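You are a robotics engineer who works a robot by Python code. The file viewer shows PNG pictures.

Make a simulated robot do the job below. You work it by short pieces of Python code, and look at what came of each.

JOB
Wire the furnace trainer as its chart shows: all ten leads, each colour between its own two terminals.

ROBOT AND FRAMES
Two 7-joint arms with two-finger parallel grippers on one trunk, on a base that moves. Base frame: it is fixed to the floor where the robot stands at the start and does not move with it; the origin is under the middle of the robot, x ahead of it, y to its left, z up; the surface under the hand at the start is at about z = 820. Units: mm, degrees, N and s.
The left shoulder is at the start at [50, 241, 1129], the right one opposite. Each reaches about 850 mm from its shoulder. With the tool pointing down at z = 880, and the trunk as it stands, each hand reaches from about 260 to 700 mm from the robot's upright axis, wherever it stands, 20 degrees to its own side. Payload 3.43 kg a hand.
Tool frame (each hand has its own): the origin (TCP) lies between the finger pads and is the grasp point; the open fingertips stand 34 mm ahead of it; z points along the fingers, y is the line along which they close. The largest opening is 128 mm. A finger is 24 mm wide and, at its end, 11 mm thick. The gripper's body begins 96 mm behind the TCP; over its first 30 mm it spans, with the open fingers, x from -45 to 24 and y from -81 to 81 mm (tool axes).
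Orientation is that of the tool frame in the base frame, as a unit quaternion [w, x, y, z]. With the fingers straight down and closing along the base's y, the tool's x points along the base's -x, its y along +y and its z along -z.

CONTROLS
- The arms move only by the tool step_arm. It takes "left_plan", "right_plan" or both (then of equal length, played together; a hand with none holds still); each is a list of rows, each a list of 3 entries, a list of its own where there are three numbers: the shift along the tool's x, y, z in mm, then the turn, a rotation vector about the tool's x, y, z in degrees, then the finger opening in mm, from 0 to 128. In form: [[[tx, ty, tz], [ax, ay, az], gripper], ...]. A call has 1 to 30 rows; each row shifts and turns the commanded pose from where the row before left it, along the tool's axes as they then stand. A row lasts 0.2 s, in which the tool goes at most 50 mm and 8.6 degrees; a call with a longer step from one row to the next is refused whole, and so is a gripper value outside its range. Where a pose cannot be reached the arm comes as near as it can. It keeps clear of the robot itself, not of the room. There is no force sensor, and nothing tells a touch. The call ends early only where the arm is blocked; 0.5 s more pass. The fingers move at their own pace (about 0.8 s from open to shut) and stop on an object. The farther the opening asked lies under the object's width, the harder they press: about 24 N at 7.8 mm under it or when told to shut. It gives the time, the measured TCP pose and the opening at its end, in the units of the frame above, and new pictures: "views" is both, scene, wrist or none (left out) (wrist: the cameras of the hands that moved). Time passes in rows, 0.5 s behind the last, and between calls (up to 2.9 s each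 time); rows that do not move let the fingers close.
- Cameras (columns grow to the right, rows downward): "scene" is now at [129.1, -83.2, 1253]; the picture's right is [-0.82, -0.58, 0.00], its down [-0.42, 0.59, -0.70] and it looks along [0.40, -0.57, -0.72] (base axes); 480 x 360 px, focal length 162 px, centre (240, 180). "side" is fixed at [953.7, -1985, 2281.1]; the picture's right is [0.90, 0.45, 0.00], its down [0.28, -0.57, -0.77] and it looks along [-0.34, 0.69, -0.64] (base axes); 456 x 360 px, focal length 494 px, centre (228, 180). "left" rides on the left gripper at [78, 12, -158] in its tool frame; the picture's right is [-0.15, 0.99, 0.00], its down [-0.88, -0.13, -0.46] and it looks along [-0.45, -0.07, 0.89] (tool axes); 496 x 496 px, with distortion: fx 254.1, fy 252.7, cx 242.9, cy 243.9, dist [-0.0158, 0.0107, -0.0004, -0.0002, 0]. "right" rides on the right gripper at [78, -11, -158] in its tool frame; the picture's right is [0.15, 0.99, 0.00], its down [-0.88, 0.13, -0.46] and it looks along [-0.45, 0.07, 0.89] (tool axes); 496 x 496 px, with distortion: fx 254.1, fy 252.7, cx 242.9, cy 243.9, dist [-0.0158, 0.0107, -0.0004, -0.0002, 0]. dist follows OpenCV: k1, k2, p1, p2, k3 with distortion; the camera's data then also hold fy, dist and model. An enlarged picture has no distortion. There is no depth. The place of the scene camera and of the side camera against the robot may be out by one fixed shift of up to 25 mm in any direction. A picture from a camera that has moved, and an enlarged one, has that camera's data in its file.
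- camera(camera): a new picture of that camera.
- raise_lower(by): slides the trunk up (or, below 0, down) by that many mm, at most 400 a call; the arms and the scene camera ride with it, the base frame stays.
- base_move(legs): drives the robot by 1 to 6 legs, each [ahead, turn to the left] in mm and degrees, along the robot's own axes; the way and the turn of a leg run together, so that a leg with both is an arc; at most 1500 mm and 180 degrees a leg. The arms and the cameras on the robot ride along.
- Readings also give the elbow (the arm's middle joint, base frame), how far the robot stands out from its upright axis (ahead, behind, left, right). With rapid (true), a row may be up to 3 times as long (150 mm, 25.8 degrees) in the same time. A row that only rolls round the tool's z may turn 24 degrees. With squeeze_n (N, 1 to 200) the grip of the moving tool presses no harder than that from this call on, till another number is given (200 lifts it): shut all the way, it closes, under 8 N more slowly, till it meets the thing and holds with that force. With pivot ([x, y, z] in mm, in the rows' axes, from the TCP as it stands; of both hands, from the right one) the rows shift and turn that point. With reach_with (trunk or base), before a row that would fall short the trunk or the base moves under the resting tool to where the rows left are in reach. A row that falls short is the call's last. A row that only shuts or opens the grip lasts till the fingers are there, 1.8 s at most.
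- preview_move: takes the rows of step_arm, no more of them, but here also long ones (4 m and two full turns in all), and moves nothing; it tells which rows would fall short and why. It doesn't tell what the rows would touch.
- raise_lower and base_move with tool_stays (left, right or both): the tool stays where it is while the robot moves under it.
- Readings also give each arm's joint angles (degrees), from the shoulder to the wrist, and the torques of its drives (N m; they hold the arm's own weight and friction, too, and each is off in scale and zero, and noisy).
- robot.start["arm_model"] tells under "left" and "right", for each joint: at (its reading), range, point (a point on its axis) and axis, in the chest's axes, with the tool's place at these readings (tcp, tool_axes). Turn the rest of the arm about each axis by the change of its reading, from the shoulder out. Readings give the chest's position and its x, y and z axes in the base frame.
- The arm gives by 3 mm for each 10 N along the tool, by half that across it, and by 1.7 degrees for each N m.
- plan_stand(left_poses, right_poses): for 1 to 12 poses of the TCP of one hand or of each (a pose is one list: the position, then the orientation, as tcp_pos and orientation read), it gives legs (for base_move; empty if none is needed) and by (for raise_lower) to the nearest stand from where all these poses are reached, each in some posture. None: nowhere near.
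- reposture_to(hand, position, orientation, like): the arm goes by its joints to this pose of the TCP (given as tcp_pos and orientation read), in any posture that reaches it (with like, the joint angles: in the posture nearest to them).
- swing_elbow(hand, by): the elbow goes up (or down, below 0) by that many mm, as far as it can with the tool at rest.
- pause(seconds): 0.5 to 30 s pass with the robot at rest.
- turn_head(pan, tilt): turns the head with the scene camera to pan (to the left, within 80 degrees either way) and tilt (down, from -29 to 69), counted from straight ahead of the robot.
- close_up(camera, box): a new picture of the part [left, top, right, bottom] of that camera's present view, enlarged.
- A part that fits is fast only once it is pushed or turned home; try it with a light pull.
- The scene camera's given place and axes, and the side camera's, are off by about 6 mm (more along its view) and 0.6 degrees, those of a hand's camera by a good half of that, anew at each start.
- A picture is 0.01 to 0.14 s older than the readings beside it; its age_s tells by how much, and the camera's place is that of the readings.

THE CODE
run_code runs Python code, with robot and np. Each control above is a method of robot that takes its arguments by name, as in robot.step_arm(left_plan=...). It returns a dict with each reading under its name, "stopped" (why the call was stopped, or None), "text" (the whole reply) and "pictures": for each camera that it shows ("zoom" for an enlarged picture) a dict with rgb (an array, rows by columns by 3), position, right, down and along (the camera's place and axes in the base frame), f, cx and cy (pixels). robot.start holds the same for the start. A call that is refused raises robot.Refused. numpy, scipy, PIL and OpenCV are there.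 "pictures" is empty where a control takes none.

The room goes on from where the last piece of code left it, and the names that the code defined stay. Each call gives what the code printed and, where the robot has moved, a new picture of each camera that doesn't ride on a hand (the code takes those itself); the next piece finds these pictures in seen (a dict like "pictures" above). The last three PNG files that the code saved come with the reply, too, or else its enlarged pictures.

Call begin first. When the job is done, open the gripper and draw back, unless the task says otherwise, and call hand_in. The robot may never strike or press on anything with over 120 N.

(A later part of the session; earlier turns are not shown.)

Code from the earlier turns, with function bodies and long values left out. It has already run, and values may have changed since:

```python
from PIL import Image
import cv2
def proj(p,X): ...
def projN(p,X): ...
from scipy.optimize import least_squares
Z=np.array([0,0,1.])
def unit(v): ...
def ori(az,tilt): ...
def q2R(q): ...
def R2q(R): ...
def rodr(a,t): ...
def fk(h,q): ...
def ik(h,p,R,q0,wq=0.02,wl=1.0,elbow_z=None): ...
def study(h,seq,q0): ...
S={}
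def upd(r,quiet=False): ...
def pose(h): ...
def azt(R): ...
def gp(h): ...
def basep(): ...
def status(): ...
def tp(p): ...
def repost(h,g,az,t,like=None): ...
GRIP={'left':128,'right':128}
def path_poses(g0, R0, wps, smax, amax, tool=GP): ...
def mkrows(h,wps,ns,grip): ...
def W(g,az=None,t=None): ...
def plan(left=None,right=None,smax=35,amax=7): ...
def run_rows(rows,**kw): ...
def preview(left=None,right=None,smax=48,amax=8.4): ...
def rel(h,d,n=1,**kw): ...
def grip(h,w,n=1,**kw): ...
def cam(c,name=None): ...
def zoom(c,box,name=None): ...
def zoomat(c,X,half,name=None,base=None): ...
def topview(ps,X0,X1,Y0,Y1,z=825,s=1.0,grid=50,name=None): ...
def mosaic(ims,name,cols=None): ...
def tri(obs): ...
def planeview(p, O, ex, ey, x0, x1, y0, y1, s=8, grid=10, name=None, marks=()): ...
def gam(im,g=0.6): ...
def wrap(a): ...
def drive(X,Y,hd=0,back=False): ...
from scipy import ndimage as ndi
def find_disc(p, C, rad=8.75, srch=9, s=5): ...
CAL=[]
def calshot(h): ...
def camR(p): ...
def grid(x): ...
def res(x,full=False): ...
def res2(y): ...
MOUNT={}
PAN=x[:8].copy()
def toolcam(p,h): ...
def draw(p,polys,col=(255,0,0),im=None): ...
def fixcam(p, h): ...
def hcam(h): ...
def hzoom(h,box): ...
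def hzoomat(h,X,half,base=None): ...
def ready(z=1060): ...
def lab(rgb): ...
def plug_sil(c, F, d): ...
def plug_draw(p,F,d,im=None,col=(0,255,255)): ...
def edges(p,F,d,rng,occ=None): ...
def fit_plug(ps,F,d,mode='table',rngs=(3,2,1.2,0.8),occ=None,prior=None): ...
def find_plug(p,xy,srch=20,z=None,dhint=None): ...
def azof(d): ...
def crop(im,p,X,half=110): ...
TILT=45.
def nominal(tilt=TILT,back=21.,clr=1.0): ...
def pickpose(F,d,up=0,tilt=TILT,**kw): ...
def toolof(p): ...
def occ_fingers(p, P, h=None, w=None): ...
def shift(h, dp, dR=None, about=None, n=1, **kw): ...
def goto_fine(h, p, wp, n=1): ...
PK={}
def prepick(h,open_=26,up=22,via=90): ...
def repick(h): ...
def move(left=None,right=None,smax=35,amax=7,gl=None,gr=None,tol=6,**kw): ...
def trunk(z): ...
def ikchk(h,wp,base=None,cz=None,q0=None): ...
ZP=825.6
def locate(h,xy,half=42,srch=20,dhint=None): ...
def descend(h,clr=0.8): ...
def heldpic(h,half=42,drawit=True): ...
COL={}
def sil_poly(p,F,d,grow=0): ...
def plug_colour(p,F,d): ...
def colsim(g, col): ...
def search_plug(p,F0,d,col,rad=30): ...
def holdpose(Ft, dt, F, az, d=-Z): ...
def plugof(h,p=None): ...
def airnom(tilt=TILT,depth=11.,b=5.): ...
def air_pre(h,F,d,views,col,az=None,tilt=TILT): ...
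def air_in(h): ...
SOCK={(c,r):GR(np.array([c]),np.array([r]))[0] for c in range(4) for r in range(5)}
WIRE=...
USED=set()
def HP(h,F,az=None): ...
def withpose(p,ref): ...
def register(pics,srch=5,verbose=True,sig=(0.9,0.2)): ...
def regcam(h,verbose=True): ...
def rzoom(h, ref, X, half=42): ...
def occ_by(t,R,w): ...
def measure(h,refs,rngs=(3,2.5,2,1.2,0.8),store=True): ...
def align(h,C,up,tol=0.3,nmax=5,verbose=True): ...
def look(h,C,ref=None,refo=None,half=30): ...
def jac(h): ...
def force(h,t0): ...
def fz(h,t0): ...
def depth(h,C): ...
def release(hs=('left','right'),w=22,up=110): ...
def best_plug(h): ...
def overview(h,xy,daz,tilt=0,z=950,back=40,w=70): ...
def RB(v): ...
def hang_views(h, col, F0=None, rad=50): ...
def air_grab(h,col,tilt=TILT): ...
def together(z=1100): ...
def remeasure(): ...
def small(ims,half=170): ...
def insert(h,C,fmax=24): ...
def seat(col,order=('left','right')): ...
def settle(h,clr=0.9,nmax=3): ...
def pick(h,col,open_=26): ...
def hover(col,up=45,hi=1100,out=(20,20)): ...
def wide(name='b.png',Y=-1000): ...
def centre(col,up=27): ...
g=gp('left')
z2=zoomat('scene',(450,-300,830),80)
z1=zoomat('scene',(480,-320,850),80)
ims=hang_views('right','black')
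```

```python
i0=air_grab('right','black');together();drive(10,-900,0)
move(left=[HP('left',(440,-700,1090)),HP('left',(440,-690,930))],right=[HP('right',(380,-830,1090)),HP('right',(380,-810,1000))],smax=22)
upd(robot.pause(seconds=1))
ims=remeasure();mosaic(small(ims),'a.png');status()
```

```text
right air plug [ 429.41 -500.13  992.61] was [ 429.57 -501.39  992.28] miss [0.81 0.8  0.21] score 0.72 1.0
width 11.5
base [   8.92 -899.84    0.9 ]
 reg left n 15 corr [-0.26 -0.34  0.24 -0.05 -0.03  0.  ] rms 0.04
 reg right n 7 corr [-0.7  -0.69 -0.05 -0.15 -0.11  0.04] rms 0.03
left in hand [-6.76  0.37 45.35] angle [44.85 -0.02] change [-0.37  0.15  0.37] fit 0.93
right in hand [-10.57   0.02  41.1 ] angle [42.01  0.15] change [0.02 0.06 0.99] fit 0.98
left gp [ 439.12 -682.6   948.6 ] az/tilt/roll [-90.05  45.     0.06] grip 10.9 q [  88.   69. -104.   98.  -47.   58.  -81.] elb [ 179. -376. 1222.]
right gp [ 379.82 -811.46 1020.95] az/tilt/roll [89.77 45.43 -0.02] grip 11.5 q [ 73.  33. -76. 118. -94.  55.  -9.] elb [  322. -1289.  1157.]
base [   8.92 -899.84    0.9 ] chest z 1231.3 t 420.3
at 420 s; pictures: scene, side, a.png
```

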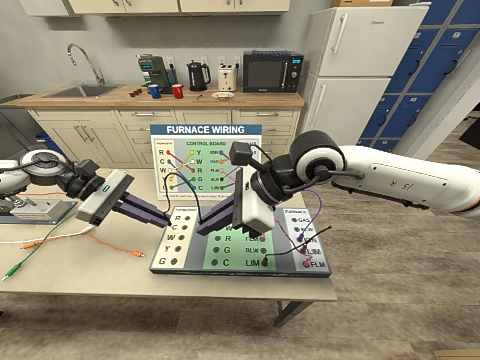

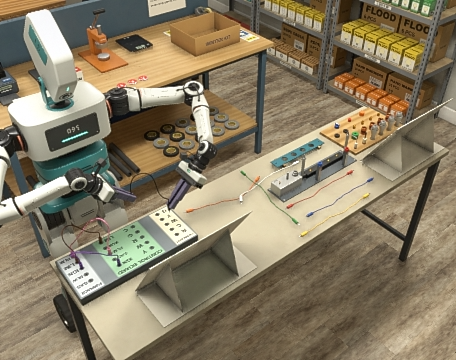

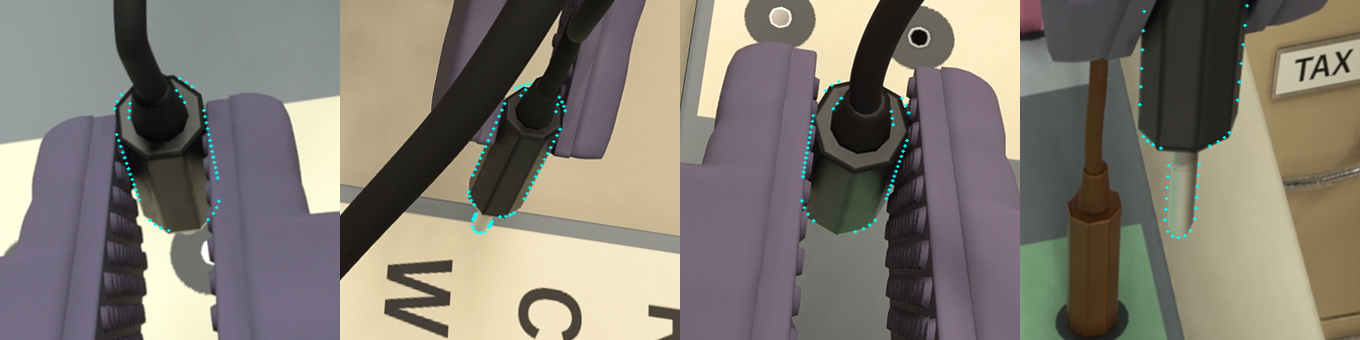

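```python
move(left=[HP('left',(420,-760,1090)),HP('left',(401,-930,1100))],right=[HP('right',(420,-880,1110)),HP('right',(473,-1110,1100))],smax=22)
ps=cam('scene')
print([ (k,proj(ps,SOCK[k]).round(0)) for k in[(0,0),(0,4),(1,4),(2,4)]])
obs=[((0,4),(174,262)),((0,0),(178,218)),((1,4),(216,262)),((2,4),(265,263))]
def f(x):
    q=dict(ps,position=ps['position']+x);return np.r_[np.concatenate([proj(q,SOCK[k])-uv for k,uv in obs]),x/20]
HS=least_squares(f,np.zeros(3)).x;print(HS)
lib=r'''
def scam(p): return dict(p,position=p['position']+HS)
def regscene(Y=-890,half=105):
    ps=scam(cam('scene'));zs=[scam(zoomat('scene',(430,y,870),48,base=ps)) for y in(-765,-1020)]
    ref=register(zs,srch=9,sig=(6,0.7));return ref,ps
def cables(pics,cols,box=((300,620),(-1200,-860),(870,1080)),name='c.png',thr=0.25):
    st=4;g=np.stack(np.meshgrid(*[np.arange(a,b,st) for a,b in box],indexing='ij'),-1).astype(float);sh=g.shape[:3];P=g.reshape(-1,3)
    uv=[projN(p,P) for p in pics];L=[cv2.GaussianBlur(lab(p['rgb']),(0,0),0.6) for p in pics];s=2;out={}
    top=np.full((sh[0]*st*s,sh[1]*st*s,3),255,'uint8');fr=np.full((sh[2]*st*s,sh[1]*st*s,3),255,'uint8');sd=np.full((sh[2]*st*s,sh[0]*st*s,3),255,'uint8')
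    for c in cols:
        sc=np.ones(len(P))
        for (u,v),l in zip(uv,L):
            m=cv2.dilate(colsim(l,COL[c]).astype('float32'),np.ones((3,3),'uint8'));sc=np.minimum(sc,ndi.map_coordinates(m,[v,u],order=1,cval=0))
        Q=P[sc>thr];out[c]=Q;rgb=tuple(int(a*255) for a in cv2.cvtColor(COL[c].reshape(1,1,3).astype('float32'),cv2.COLOR_Lab2RGB)[0,0]) if c!='white' else (150,150,150)
        for x,y,z in Q:
            cv2.circle(top,(int((box[1][1]-y)*s),int((box[0][1]-x)*s)),3,rgb,-1);cv2.circle(fr,(int((box[1][1]-y)*s),int((box[2][1]-z)*s)),3,rgb,-1);cv2.circle(sd,(int((x-box[0][0])*s),int((box[2][1]-z)*s)),3,rgb,-1)
    for k,C in SOCK.items(): cv2.circle(top,(int((box[1][1]-C[1])*s),int((box[0][1]-C[0])*s)),12,(0,0,0),1)
    for y in range(-1200,-500,50):
        for im in(top,fr): cv2.putText(im,str(y),(int((box[1][1]-y)*s)-20,12),0,0.4,(0,0,0),1)
    for x in range(300,650,50): cv2.putText(top,str(x),(2,int((box[0][1]-x)*s)),0,0.4,(0,0,0),1);cv2.putText(sd,str(x),(int((x-box[0][0])*s)-10,12),0,0.4,(0,0,0),1)
    for z in range(900,1100,50):
        for im in(fr,sd): cv2.putText(im,str(z),(2,int((box[2][1]-z)*s)),0,0.4,(0,0,0),1)
    mosaic([top,fr,sd],name);return out
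'''
exec(lib); open('lib26.py','w').write(lib)
ref,ps=regscene()
zs=withpose(scam(zoomat('scene',(430,-1020,940),65,base=ps)),ref)
pl=hzoom('left',[110,20,380,290]);pr=hzoom('right',[110,60,380,330])
mosaic([pl,pr,zs],'a.png')
CB=cables([pl,pr,zs],['pink','purple','brown'])
```

```text
[((0, 0), array([188., 222.])), ((0, 4), array([175., 265.])), ((1, 4), array([215., 265.])), ((2, 4), array([263., 266.]))]
[  5.75   0.58 -34.2 ]
 reg None n 19 corr [-2.39 -3.31  8.82  0.33  0.34  0.59] rms 0.05
at 425 s; pictures: scene, side, a.png
```

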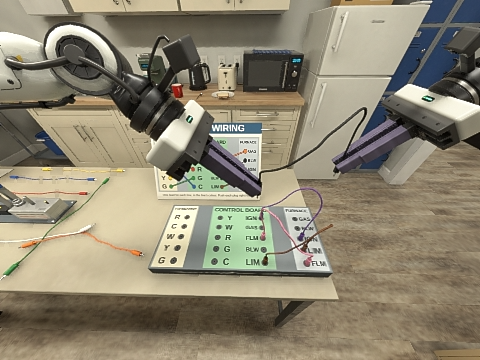

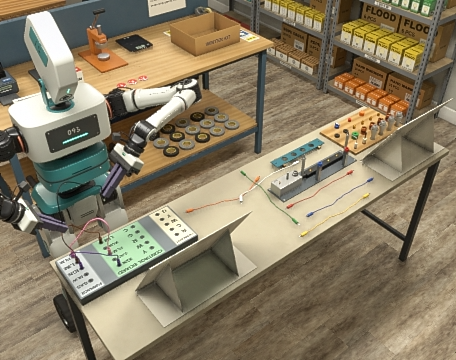

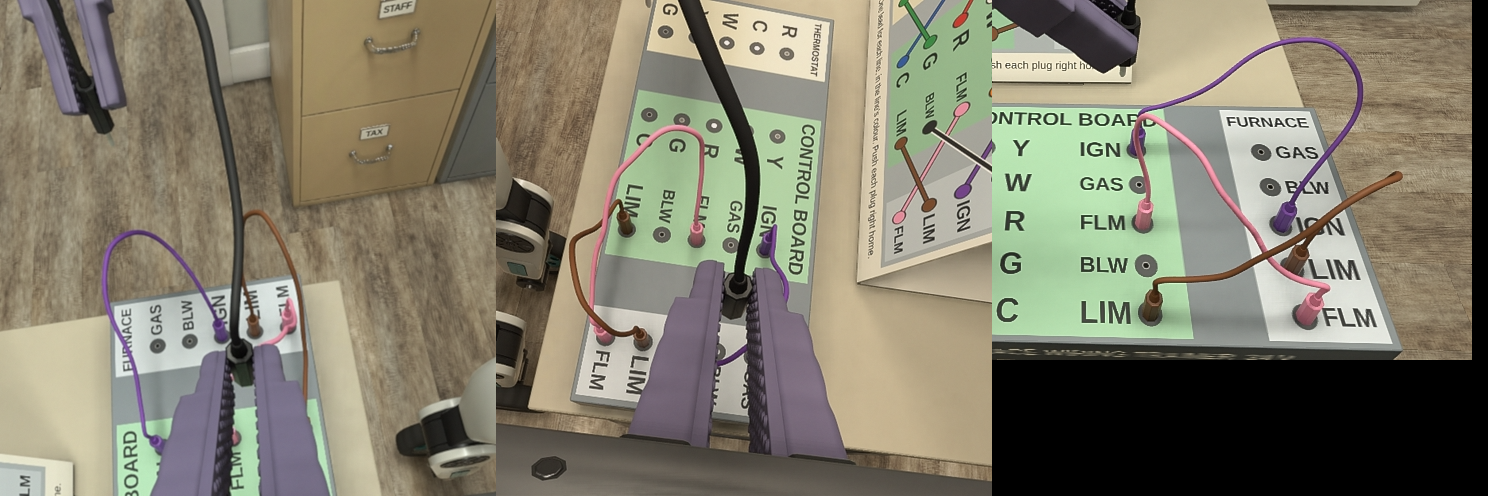

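View /workdir/runs/start0/c.png

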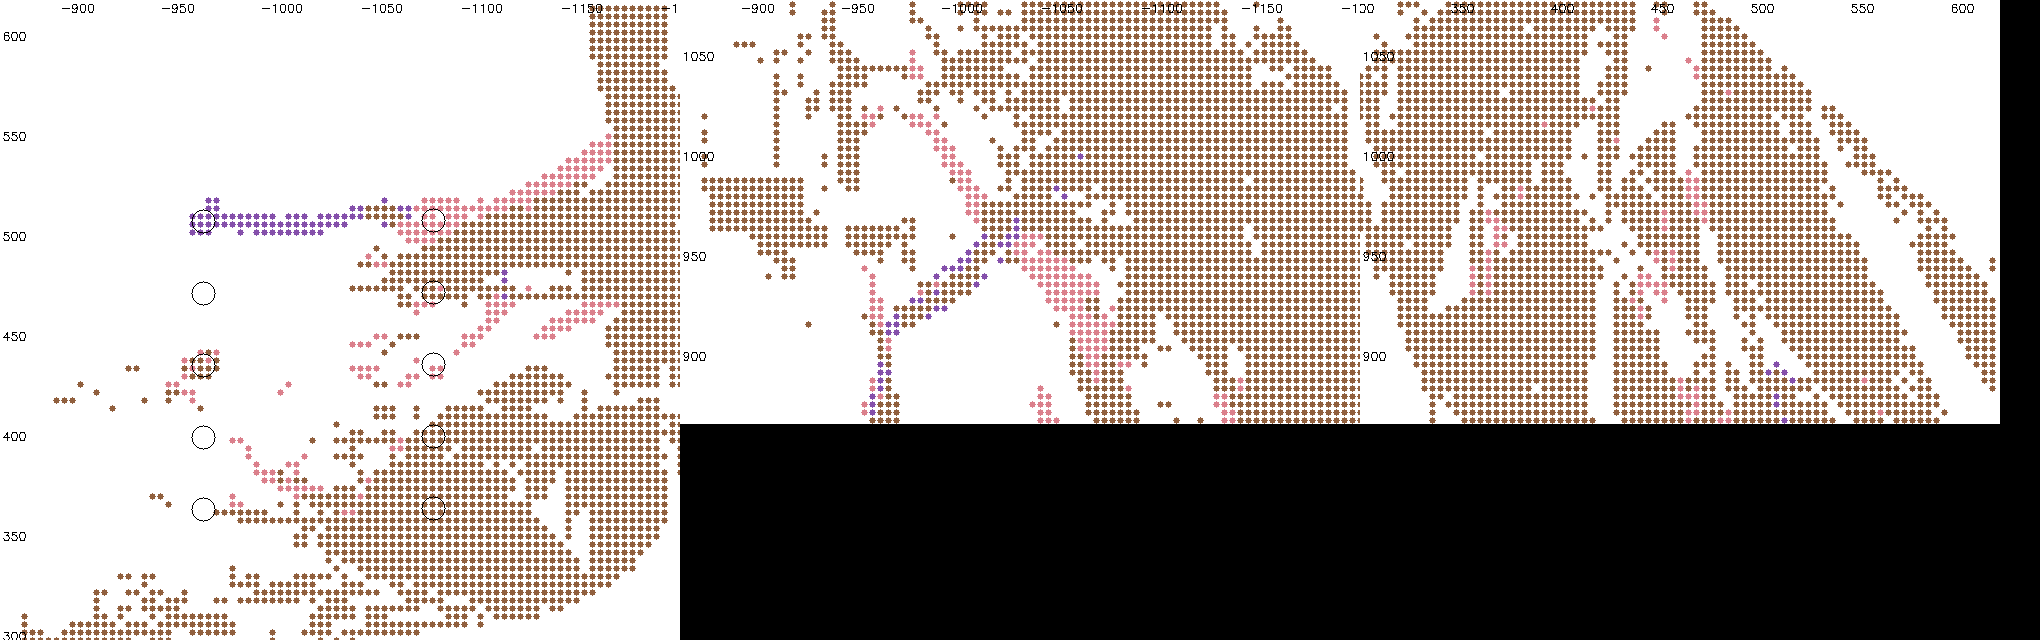

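```python
HS=HS+np.array([-2.4,-3.3,8.8])
def curve(pa,A,pb,B):
    B=np.array(B,float);Bs=np.concatenate([np.linspace(B[i],B[i+1],15) for i in range(len(B)-1)])
    for a in A:
        r=[tri([(pa,a),(pb,b)]) for b in Bs];e=np.array([x[1][0] for x in r])
        idx=[i for i in range(1,len(e)-1) if e[i]<=e[i-1] and e[i]<e[i+1] and e[i]<4]
        print(a,[r[i][0].round(0).tolist() for i in idx if 860<r[i][0][2]<1100])
curve(pl,[(200,295),(165,250),(125,232),(106,265),(112,310),(135,380)],zs,[(293,215),(328,170),(360,125),(368,90),(353,55),(318,40),(278,50),(228,80),(160,105)])
curve(pr,[(204,200),(206,150),(180,127),(140,150),(110,190),(100,270)],zs,[(152,210),(150,170),(146,130),(152,115),(185,135),(215,175),(255,225),(290,268),(335,288)])
```

```text
(200, 295) [[449.0, -1093.0, 921.0], [449.0, -1093.0, 924.0], [427.0, -1000.0, 1065.0]]
(165, 250) [[470.0, -1113.0, 968.0], [447.0, -1035.0, 1066.0]]
(125, 232) [[490.0, -1100.0, 1012.0]]
(106, 265) [[558.0, -1175.0, 881.0], [555.0, -1169.0, 894.0], [509.0, -1077.0, 1007.0]]
(112, 310) [[513.0, -1049.0, 986.0]]
(135, 380) [[507.0, -1000.0, 950.0]]
(204, 200) [[440.0, -956.0, 928.0], [441.0, -956.0, 932.0], [443.0, -980.0, 970.0]]
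(206, 150) [[440.0, -948.0, 990.0], [440.0, -954.0, 998.0]]
(180, 127) [[420.0, -945.0, 1007.0], [421.0, -946.0, 1009.0], [421.0, -955.0, 1020.0]]
(140, 150) [[387.0, -949.0, 976.0], [397.0, -977.0, 1017.0]]
(110, 190) [[376.0, -1000.0, 997.0]]
(100, 270) [[366.0, -1041.0, 939.0]]
at 425 s; pictures: none, as the robot has not moved
```

```python
sL,sR=[SOCK[k] for k in WIRE['black']]
move(left=[HP('left',(401,-925,1090)),HP('left',(401,-925,1060)),HP('left',(401,-925,1050))],right=[HP('right',(478,-1150,1080)),HP('right',(478,-1145,915)),HP('right',(474,-1092,905))],smax=15)
wide('a.png')
move(left=[HP('left',(401,-922,915)),HP('left',(401,-945,905))],smax=12)
wide('b.png')
```

```text
at 433 s; pictures: scene, side, a.png, b.png
```

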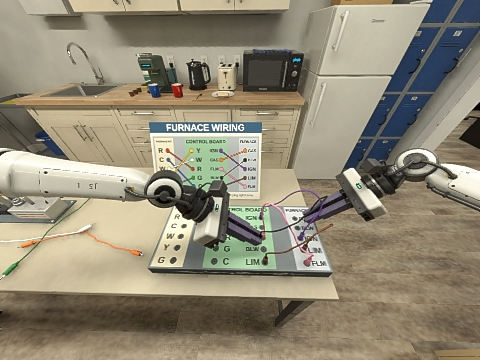

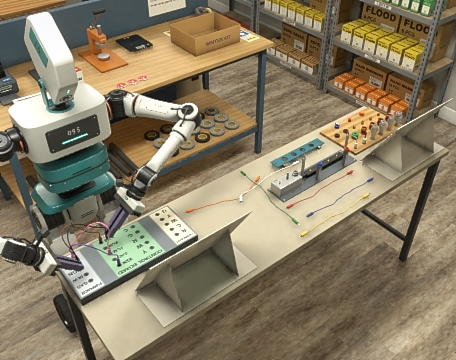

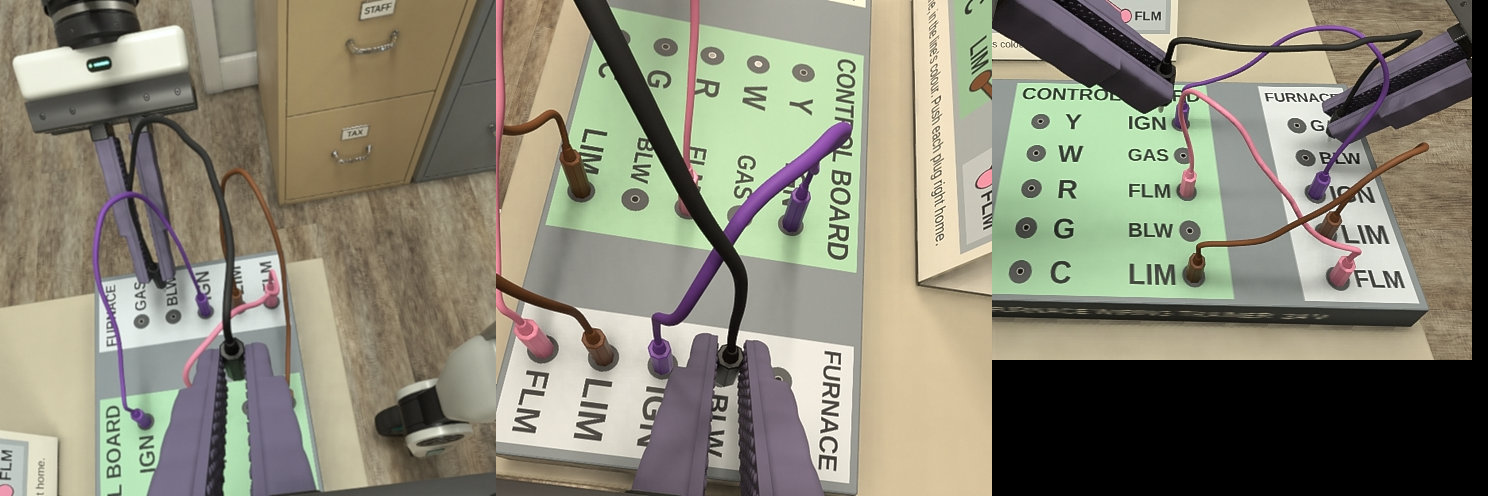

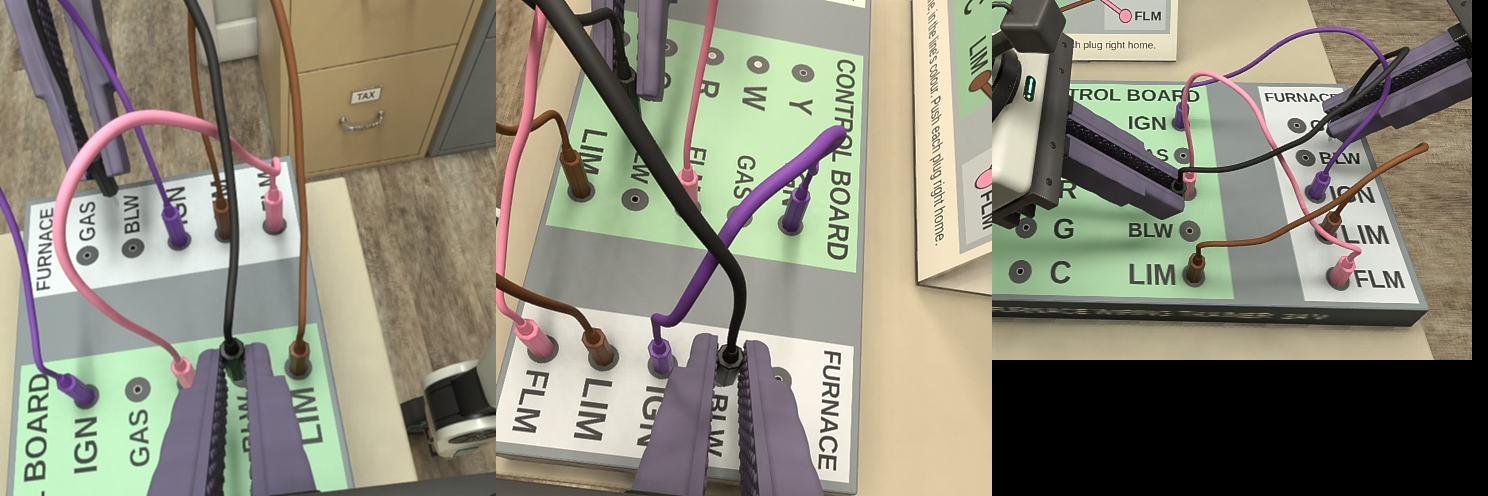

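```python
i0=centre('black')
mosaic(small(i0),'b.png')
assert max(PK['leftdt'],PK['rightdt'])<1.0
ok,ims=seat('black');mosaic(ims,'a.png')
```

```text
left in hand [-7.1   0.29 45.57] angle [45.34 -0.46] change [ 0.07  0.08 -0.4 ] fit 0.86
   tip change [-0.42 -0.18  0.14]
right in hand [-10.96   0.03  41.07] angle [42.55  0.24] change [ 0.01 -0.31 -0.24] fit 0.94
   tip change [-0.49  0.03 -0.12]
left n6 start [ 0.11  0.01 18.13] in [ 0.22 -0.04 10.55] f4 5.73/10N 0.67/12N -0.12/15N pull 0.04/-4N press [0.02 0.04 0.05]/5N True
right n7 start [ 0.61  0.2  17.34] in [ 0.32 -0.07 10.49] f2 5.83/5N 2.50/5N 0.25/6N 0.22/10N pull 0.25/-2N press [ 0.43 -0.13  0.26]/7N True
  left front face rel. socket [-0.09  0.01 -0.01] lean [ 0.29 -0.08] grip 10.9
  right front face rel. socket [ 0.42 -0.12  0.28] lean [-0.35 -0.27] grip 11.5
at 447 s; pictures: scene, side, b.png, a.png
```

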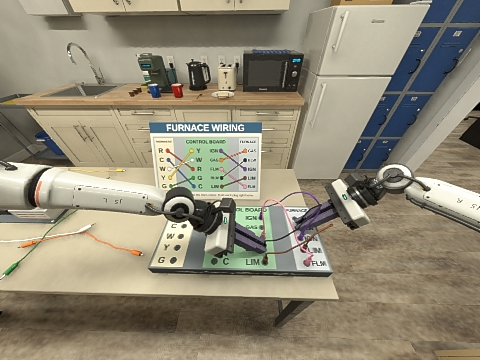

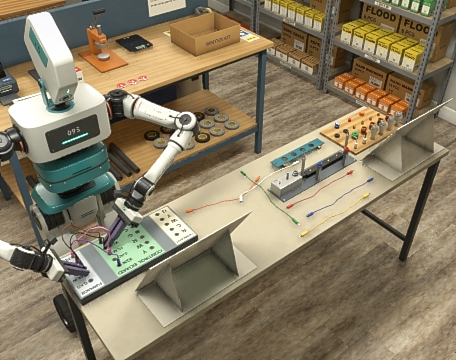

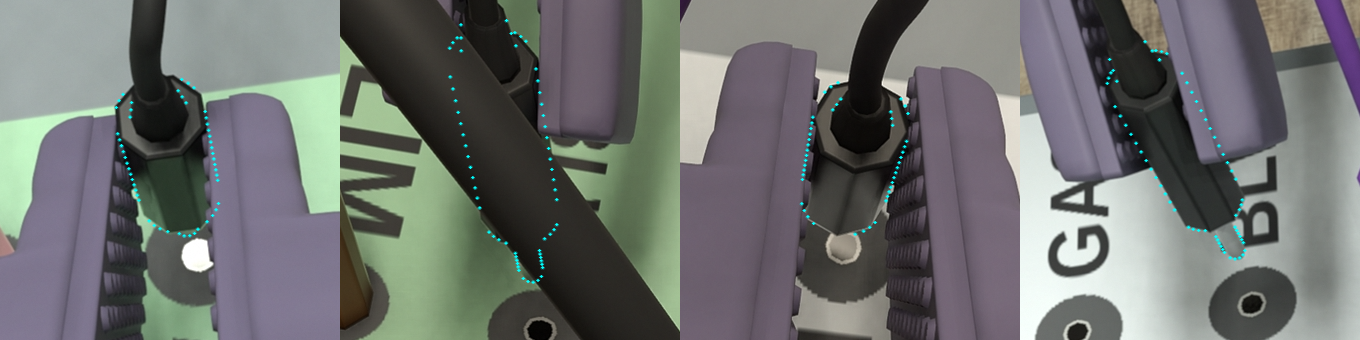

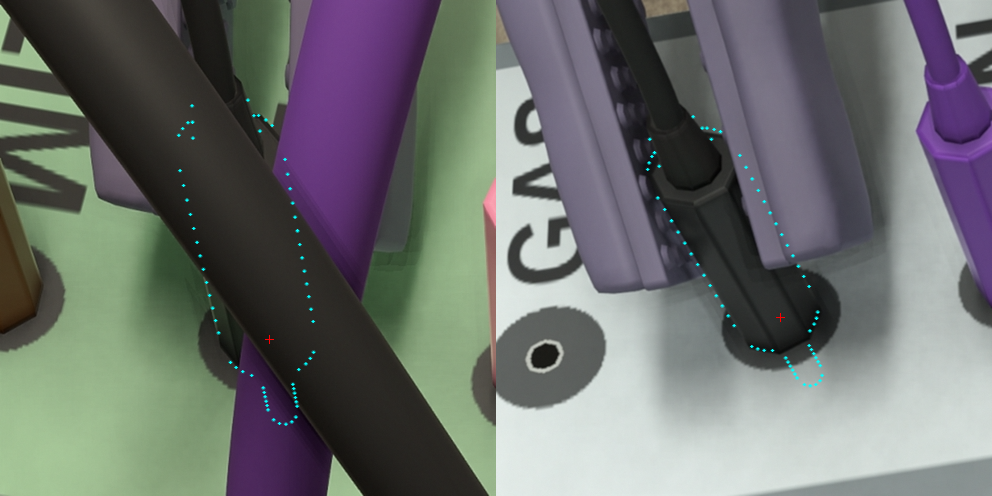

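```python
lib=r'''
def release(hs=('left','right'),w=21,up=200,out=(70,80)):
    for h in hs: GRIP[h]=w
    run_rows({h:[[[0,0,0],[0,0,0],float(w)]] for h in hs})
    wp={}
    for h in hs:
        g=gp(h);R=pose(h)[1];o=-unit(R[:,2]*[1,1,0]);k=out[0 if h=='left' else 1]
        wp[h]=[W(g+o*28+Z*10),W(g+o*k+Z*45),W(g+o*(k+15)+Z*up)]
    move(**wp,smax=18)
'''
exec(lib); open('lib27.py','w').write(lib)
release();USED.update(WIRE['black']);upd(robot.pause(seconds=1));wide('a.png')
ready(1130);drive(10,-340,0)
overview('right',(400,-560),-90,tilt=0,z=960,back=30)
p=hcam('right');ps=scam(zoomat('scene',(420,-340,825),110));topview([ps,p],280,600,-660,-60,z=ZP,s=2,grid=50,name='b.png');status()
```

```text
base [ -20.92 -352.9     8.4 ]
left gp [ 333.8  -158.96 1128.85] az/tilt/roll [-82.03  19.78   0.17] grip 20.9 q [ 124.   53. -102.  114.  -55.   80.  -31.] elb [ 126.  153. 1334.]
right gp [ 399.2 -590.8  959.2] az/tilt/roll [90.25  0.19 -0.29] grip 69.5 q [ 76.  67. -73. 120. -93.  96. -30.] elb [ 234. -839. 1193.]
base [ -20.92 -352.9     8.3 ] chest z 1221.4 t 466.8
at 467 s; pictures: scene, side, a.png, b.png
```

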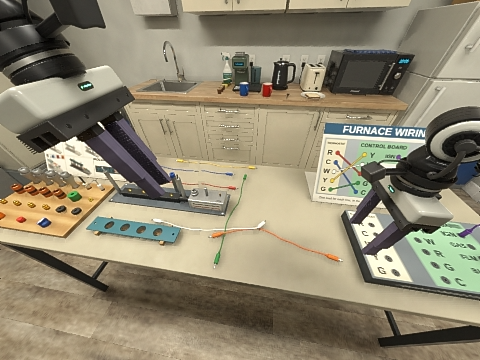

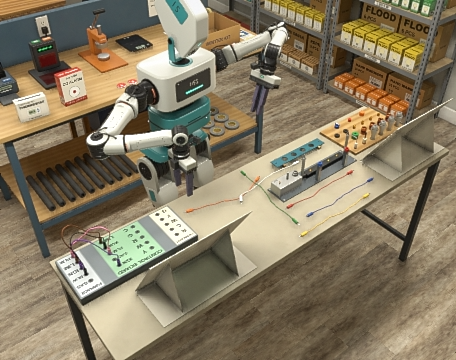

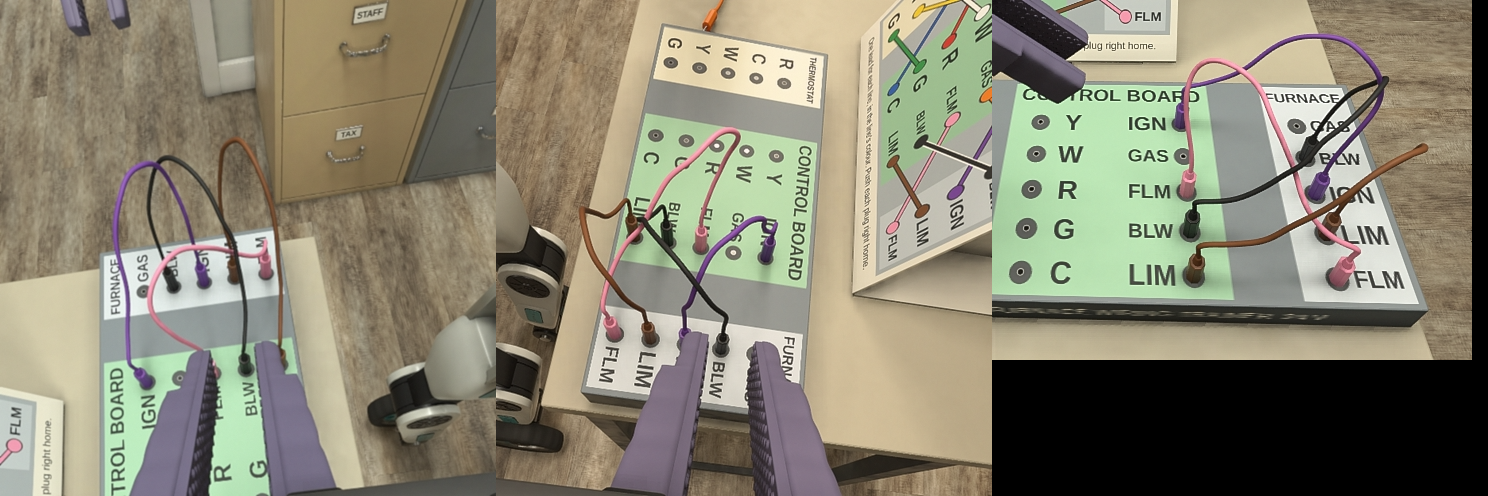

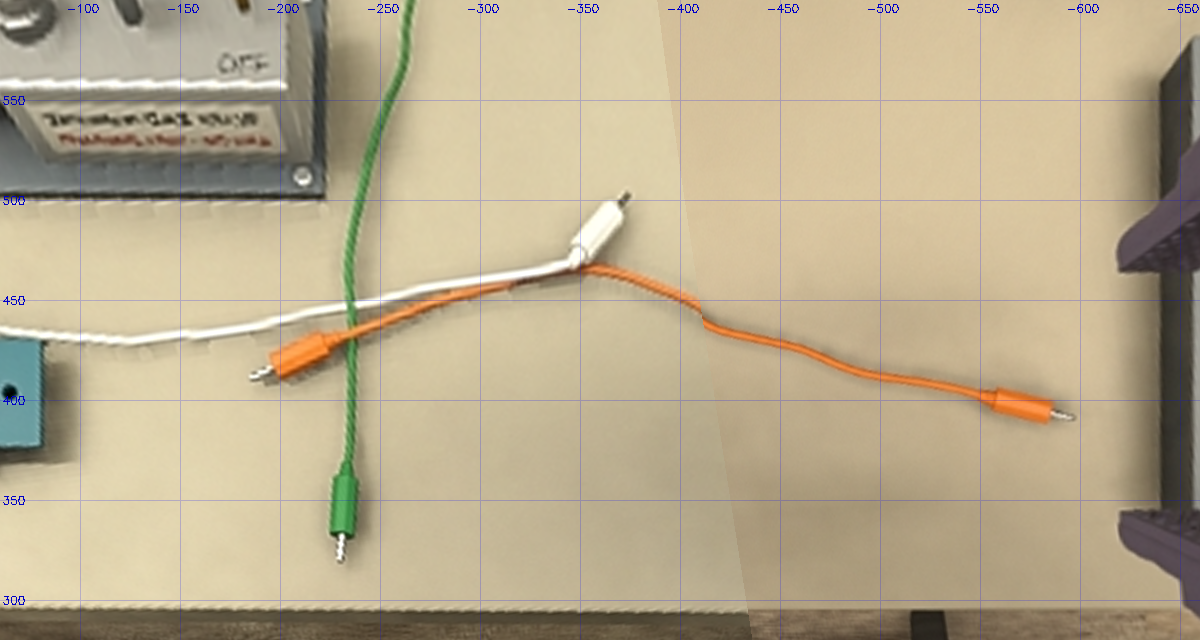

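```python
lib=r'''
def drive(X,Y,hd=0,back=False):
    x,y,a=basep();d=np.hypot(X-x,Y-y);legs=[]
    if d>8:
        b=np.degrees(np.arctan2(Y-y,X-x))
        if back: b=wrap(b+180);d=-d
        if abs(wrap(b-a))>0.3: upd(robot.base_move(legs=[[0,float(wrap(b-a))]]))
        a=basep()[2]
        if abs(wrap(b-a))>1.5 and abs(d)>200: legs.append([0,float(wrap(b-a))])
        upd(robot.base_move(legs=legs+[[float(d),0]]))
    for i in range(2):
        a=basep()[2]
        if abs(wrap(hd-a))>2: upd(robot.base_move(legs=[[0,float(wrap(hd-a))]]))
    print('base',basep())
'''
exec(lib); open('lib28.py','w').write(lib)
move(right=W((400,-520,1060),90,10))
upd(robot.base_move(legs=[[0,-12],[25,0]]));print(basep());trunk(1180)
overview('right',(397,-570),-100,tilt=0,z=950,back=35)
i1=locate('right',(397,-570));F,d=PK['right'];preview(right=[pickpose(F,d,90),pickpose(F,d,0)])
ims=pick('right','orange');mosaic(small([i1]+ims),'a.png');status()
```

```text
[   1.59 -354.55   -3.8 ]
right plug [ 394.68 -583.73  825.6 ] az -104.0 fit 0.95
every row is in reach
right refit: along 0.63 across -0.31 daz 0.33 fit 0.97
right plug estimate [ 394.33 -583.74  825.88]
corner z 820.6500384956458 plug in tool [-8.53 -0.45 47.  ] nominal [-6.95  0.   46.16]
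  plug in tool [-7.9  -0.04 47.64] move needed [-0.45 -1.65 -0.28] corner z 820.7 fit 0.97
  plug in tool [-7.35 -0.03 47.29] move needed [-0.29 -1.04 -0.42] corner z 820.5 fit 0.97
width 10.8
left gp [ 393.36 -238.46 1082.76] az/tilt/roll [-94.04  19.81   0.17] grip 20.9 q [ 124.   54. -102.  114.  -55.   79.  -31.] elb [ 252.  109. 1289.]
right gp [ 399.08 -565.05  834.18] az/tilt/roll [ 75.95 -44.64  -0.05] grip 10.8 q [  92.    3. -124.   82.  -85.  102.   -4.] elb [ 345. -621. 1181.]
base [   1.68 -354.51   -3.8 ] chest z 1181.7 t 476.5
at 477 s; pictures: scene, side, a.png
```

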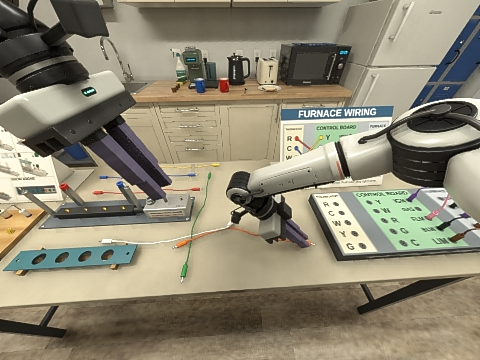

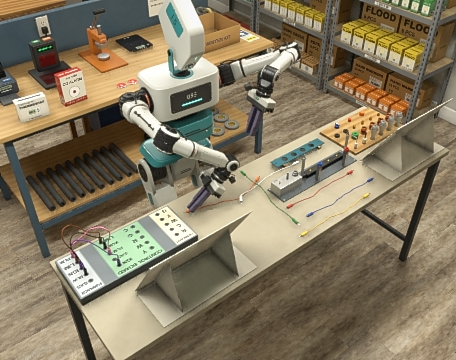

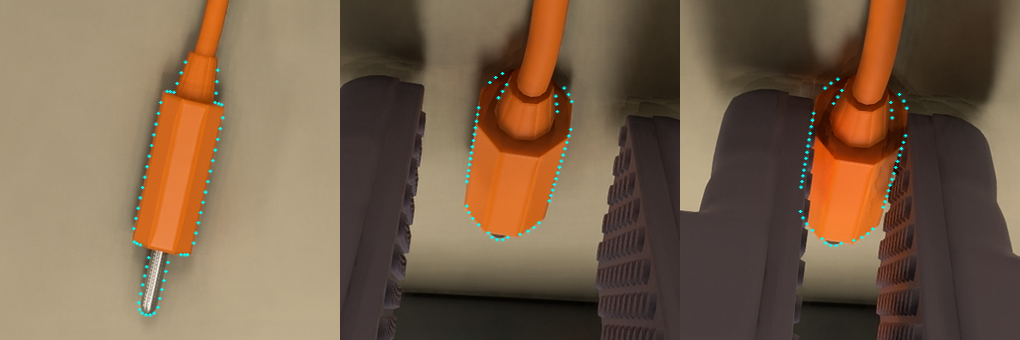

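```python
g=gp('right')
move(left=W(RB((370,220,1080)),-94,30))
move(right=[W(g+[0,0,30],76,-45),W((360,-545,920),80,-25),W((370,-500,1050),85,10)],smax=14)
z1=zoomat('scene',(420,-340,850),80)
trunk(1222)
move(right=[W((400,-440,1200),86,40),W(RB((430,-70,1300)),86,45)],smax=15)
upd(robot.pause(seconds=4))
ims=hang_views('left','orange');mosaic([z1]+ims,'a.png');status()
```

```text
scores 0.8688358 0.8879275 miss [0.68 0.68] F [ 426.34 -396.29  987.3 ] d [ 0.01 -0.06 -1.  ] fit 0.98 off [-4.35 -5.09  1.27]
left gp [ 384.23 -316.33 1025.45] az/tilt/roll [-93.82  54.78  -0.27] grip 59.9 q [  97.   65. -107.  122.  -48.   39.  -59.] elb [ 232.  143. 1235.]
right gp [ 427.12 -452.31 1300.27] az/tilt/roll [85.91 44.92  0.11] grip 10.8 q [116.  45. -77.  89. -44.  83. -32.] elb [ 227. -815. 1326.]
base [   1.68 -354.51   -3.8 ] chest z 1221.8 t 497.6
at 498 s; pictures: scene, side, a.png
```

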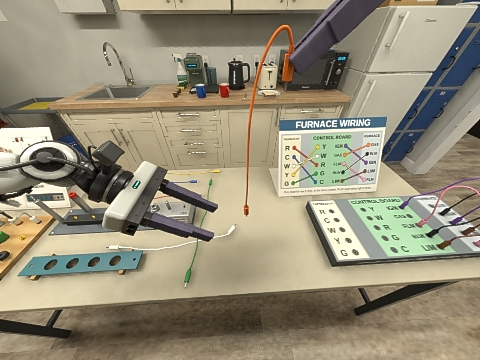

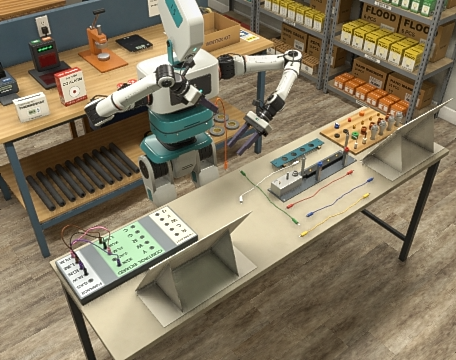

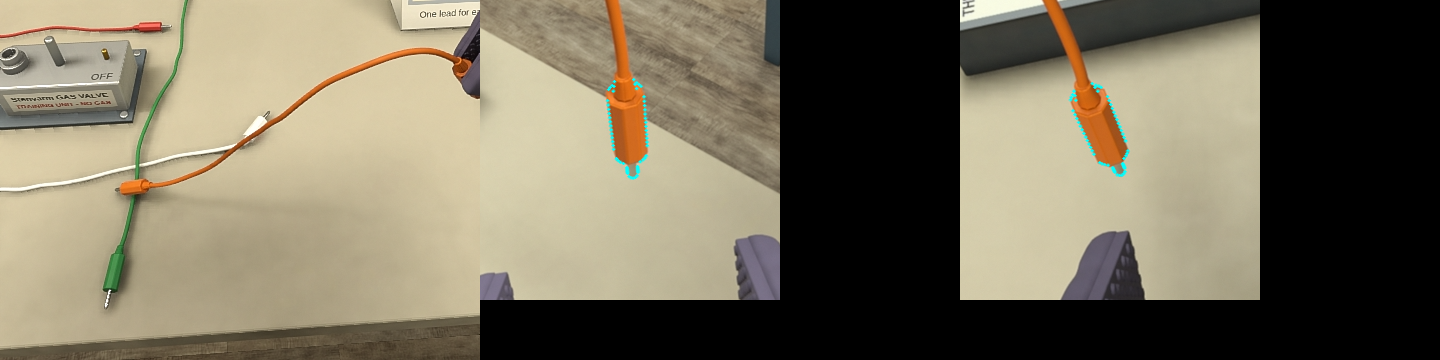

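```python
lib=r'''
def air_grab(h,col,tilt=TILT):
    F,d,vs,sc,e=PK[h+'V'];assert sc>0.3 and e<1.6
    i1=air_pre(h,F,d,vs,col,tilt=tilt);assert np.linalg.norm(PK[h+'A'][0]-F)<7
    air_in(h);grip(h,0);print('width',S[h+'_grip_width']);assert 10<S[h+'_grip_width']<13.5
    return [i1,heldpic(h)[0]]
'''
exec(lib); open('lib29.py','w').write(lib)
i0=air_grab('left','orange');together(1110);drive(25,-900,0)
move(left=[HP('left',(440,-700,1090)),HP('left',(440,-690,960))],right=[HP('right',(380,-830,1090)),HP('right',(380,-810,1000))],smax=22)
upd(robot.pause(seconds=1))
ims=remeasure();mosaic(small(ims),'a.png');status()
```

```text
left air plug [ 425.21 -396.73  987.01] was [ 426.34 -396.29  987.3 ] miss [0.68 0.19 0.65] score 0.86 0.94
width 11.4
base [  13.59 -905.82    1.2 ]
 reg left n 15 corr [ 0.22  0.25  0.59 -0.08 -0.05 -0.06] rms 0.04
 reg right n 7 corr [-1.07  0.7  -0.29  0.01 -0.03  0.  ] rms 0.04
left in hand [-12.96   0.01  38.52] angle [45.64 -0.49] change [-0.    3.45  1.13] fit 0.84
right in hand [-7.58 -0.4  47.57] angle [45.28 -0.53] change [-0.4   0.03 -0.37] fit 0.93
left gp [ 437.38 -688.05  976.49] az/tilt/roll [-89.96  44.98   0.1 ] grip 11.4 q [  97.   70. -109.  102.  -45.   60.  -77.] elb [ 173. -373. 1230.]
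right gp [ 379.87 -819.75 1017.75] az/tilt/roll [90.34 45.15  0.18] grip 10.8 q [ 94.  36. -98. 121. -86.  39.  -7.] elb [  338. -1302.  1238.]
base [  13.59 -905.82    1.2 ] chest z 1223.9 t 519.1
at 519 s; pictures: scene, side, a.png
```

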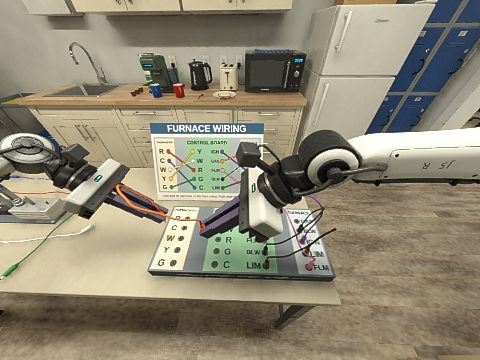

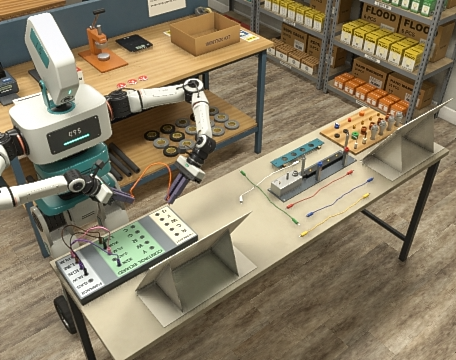

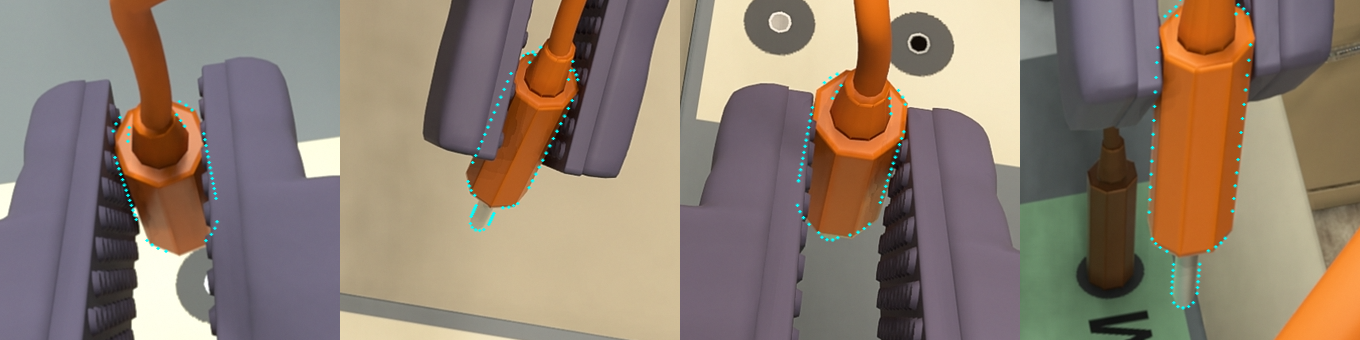

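```python
move(left=[HP('left',(440,-760,1100)),HP('left',(475,-925,1100))],right=[HP('right',(430,-880,1120)),HP('right',(512,-1120,1110))],smax=22)
move(left=[HP('left',(476,-925,1090)),HP('left',(476,-925,1060)),HP('left',(476,-925,1050))],right=[HP('right',(515,-1150,1080)),HP('right',(515,-1145,915)),HP('right',(510,-1092,905))],smax=15)
move(left=[HP('left',(476,-918,915)),HP('left',(474,-940,905))],smax=12)
wide('a.png')
```

```text
at 531 s; pictures: scene, side, a.png
```

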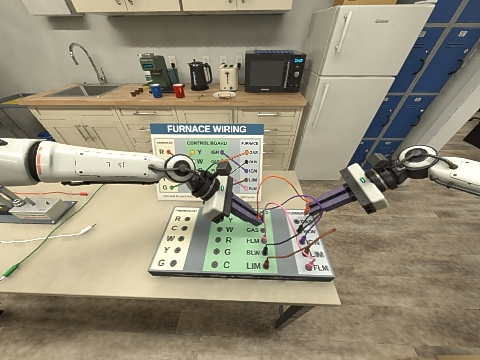

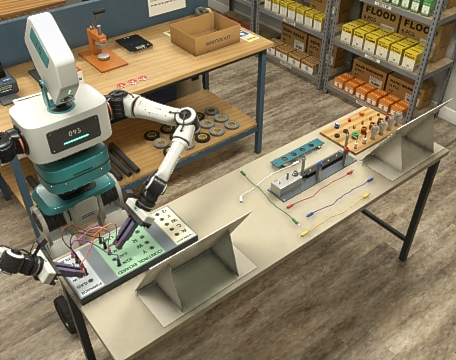

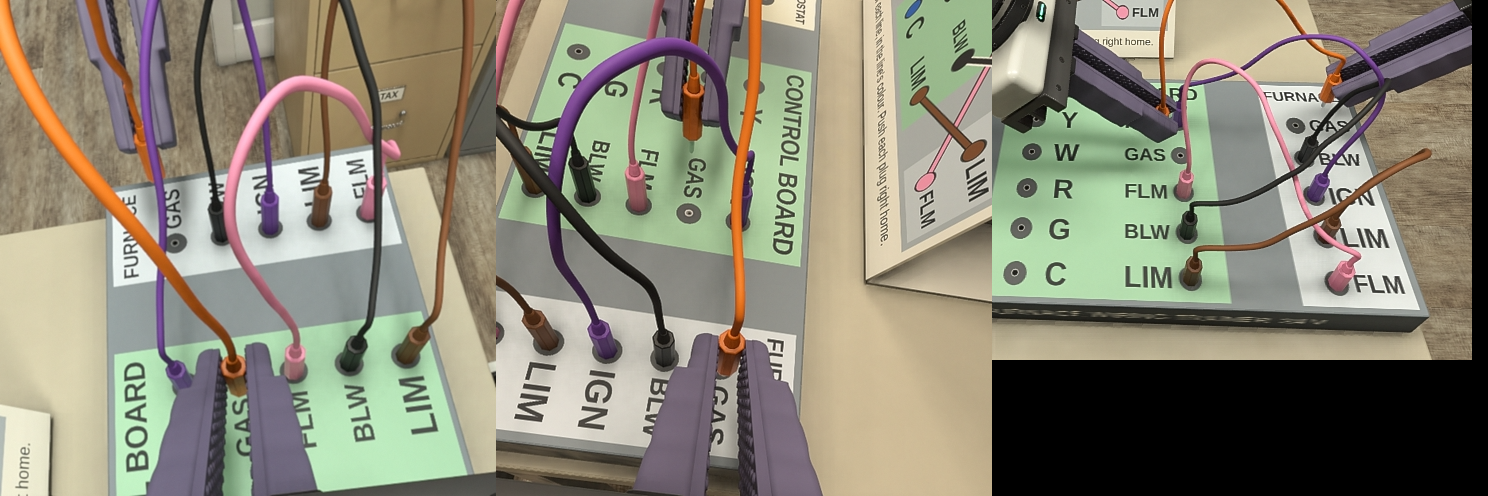

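```python
lib=r'''
OS=4.;OX=(335,565);OY=(-1148,-632)
_Yg,_Xg=np.meshgrid(OY[1]-np.arange(int((OY[1]-OY[0])*OS))/OS,OX[1]-np.arange(int((OX[1]-OX[0])*OS))/OS)
OP=np.stack([_Xg,_Yg,np.full_like(_Xg,PAN[2])],-1)
def rect(p):
    u,v=projN(p,OP);H,W_=p['rgb'].shape[:2];ok=(u>2)&(v>2)&(u<W_-3)&(v<H-3)
    return cv2.remap(np.asarray(p['rgb'])[...,1].astype('float32'),u.astype('float32'),v.astype('float32'),cv2.INTER_LINEAR),ok
'''
exec(lib); open('lib30.py','w').write(lib)
stack=[]
for c in CAL:
    h=c['h'];R=c['R'];ref=dict(c['pics'][0]);ref['position']=c['p']+R@MOUNT[h][0];ref['right'],ref['down'],ref['along']=(R@MOUNT[h][1]).T;ref['h']=h
    ref=register([withpose(dict(q,h=h),ref) for q in c['pics']],srch=6,verbose=False,sig=(1.5,0.3))
    if ref['nreg']<5: continue
    t,Rt=toolof(ref);cc=MOUNT[h][0];Q=(OP[::4,::4].reshape(-1,3)-t)@Rt;s=np.linspace(0.02,0.99,70);occ=np.zeros(len(Q),bool)
    for k in s:
        X=Q+(cc-Q)*k;ay=np.abs(X[:,1]);occ|=((np.abs(X[:,0])<17)&(X[:,2]<40)&(ay>58)&(ay<92))|((X[:,2]<-90)&(X[:,0]<30)&(X[:,0]>-50)&(ay<95))
    occ=cv2.resize(cv2.dilate(occ.reshape(OP[::4,::4].shape[:2]).astype('uint8'),np.ones((7,7),'uint8')),OP.shape[1::-1],interpolation=cv2.INTER_NEAREST)>0
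    near=np.linalg.norm(OP-ref['position'],axis=2)<400
    for q in c['pics']:
        g,ok=rect(withpose(q,ref));ok&=~occ&near
        if ok.sum()>5000: stack.append(np.where(ok,g/np.percentile(g[ok],90),np.nan).astype('float32'))
import warnings
with warnings.catch_warnings():
    warnings.simplefilter('ignore');st=np.stack(stack);ORTHO=np.nanmedian(st,0);cnt=(~np.isnan(st)).sum(0)
ORTHO=np.nan_to_num(ORTHO).astype('float32');print(len(stack))
valid=cv2.erode((cnt>=1).astype('uint8'),np.ones((61,61),'uint8'));valid&=((OP[...,0]>352)&(OP[...,0]<549)&(OP[...,1]<-650)&(OP[...,1]>-1130)).astype('uint8')
for C in SOCK.values(): valid[np.linalg.norm(OP-C,axis=2)<17]=0
pts=cv2.goodFeaturesToTrack(cv2.GaussianBlur(ORTHO,(0,0),2),300,0.06,36,mask=valid,blockSize=31)[:,0].astype(int);FEAT=pts;print(len(pts))
im=cv2.cvtColor(np.clip(ORTHO*220,0,255).astype('uint8'),cv2.COLOR_GRAY2RGB)
for u,v in pts: cv2.rectangle(im,(u-24,v-24),(u+24,v+24),(255,0,0),1)
Image.fromarray(cv2.resize(im,None,fx=.6,fy=.6,interpolation=cv2.INTER_AREA)).save('a.png')
```

```text
42
74
at 531 s; pictures: a.png
```

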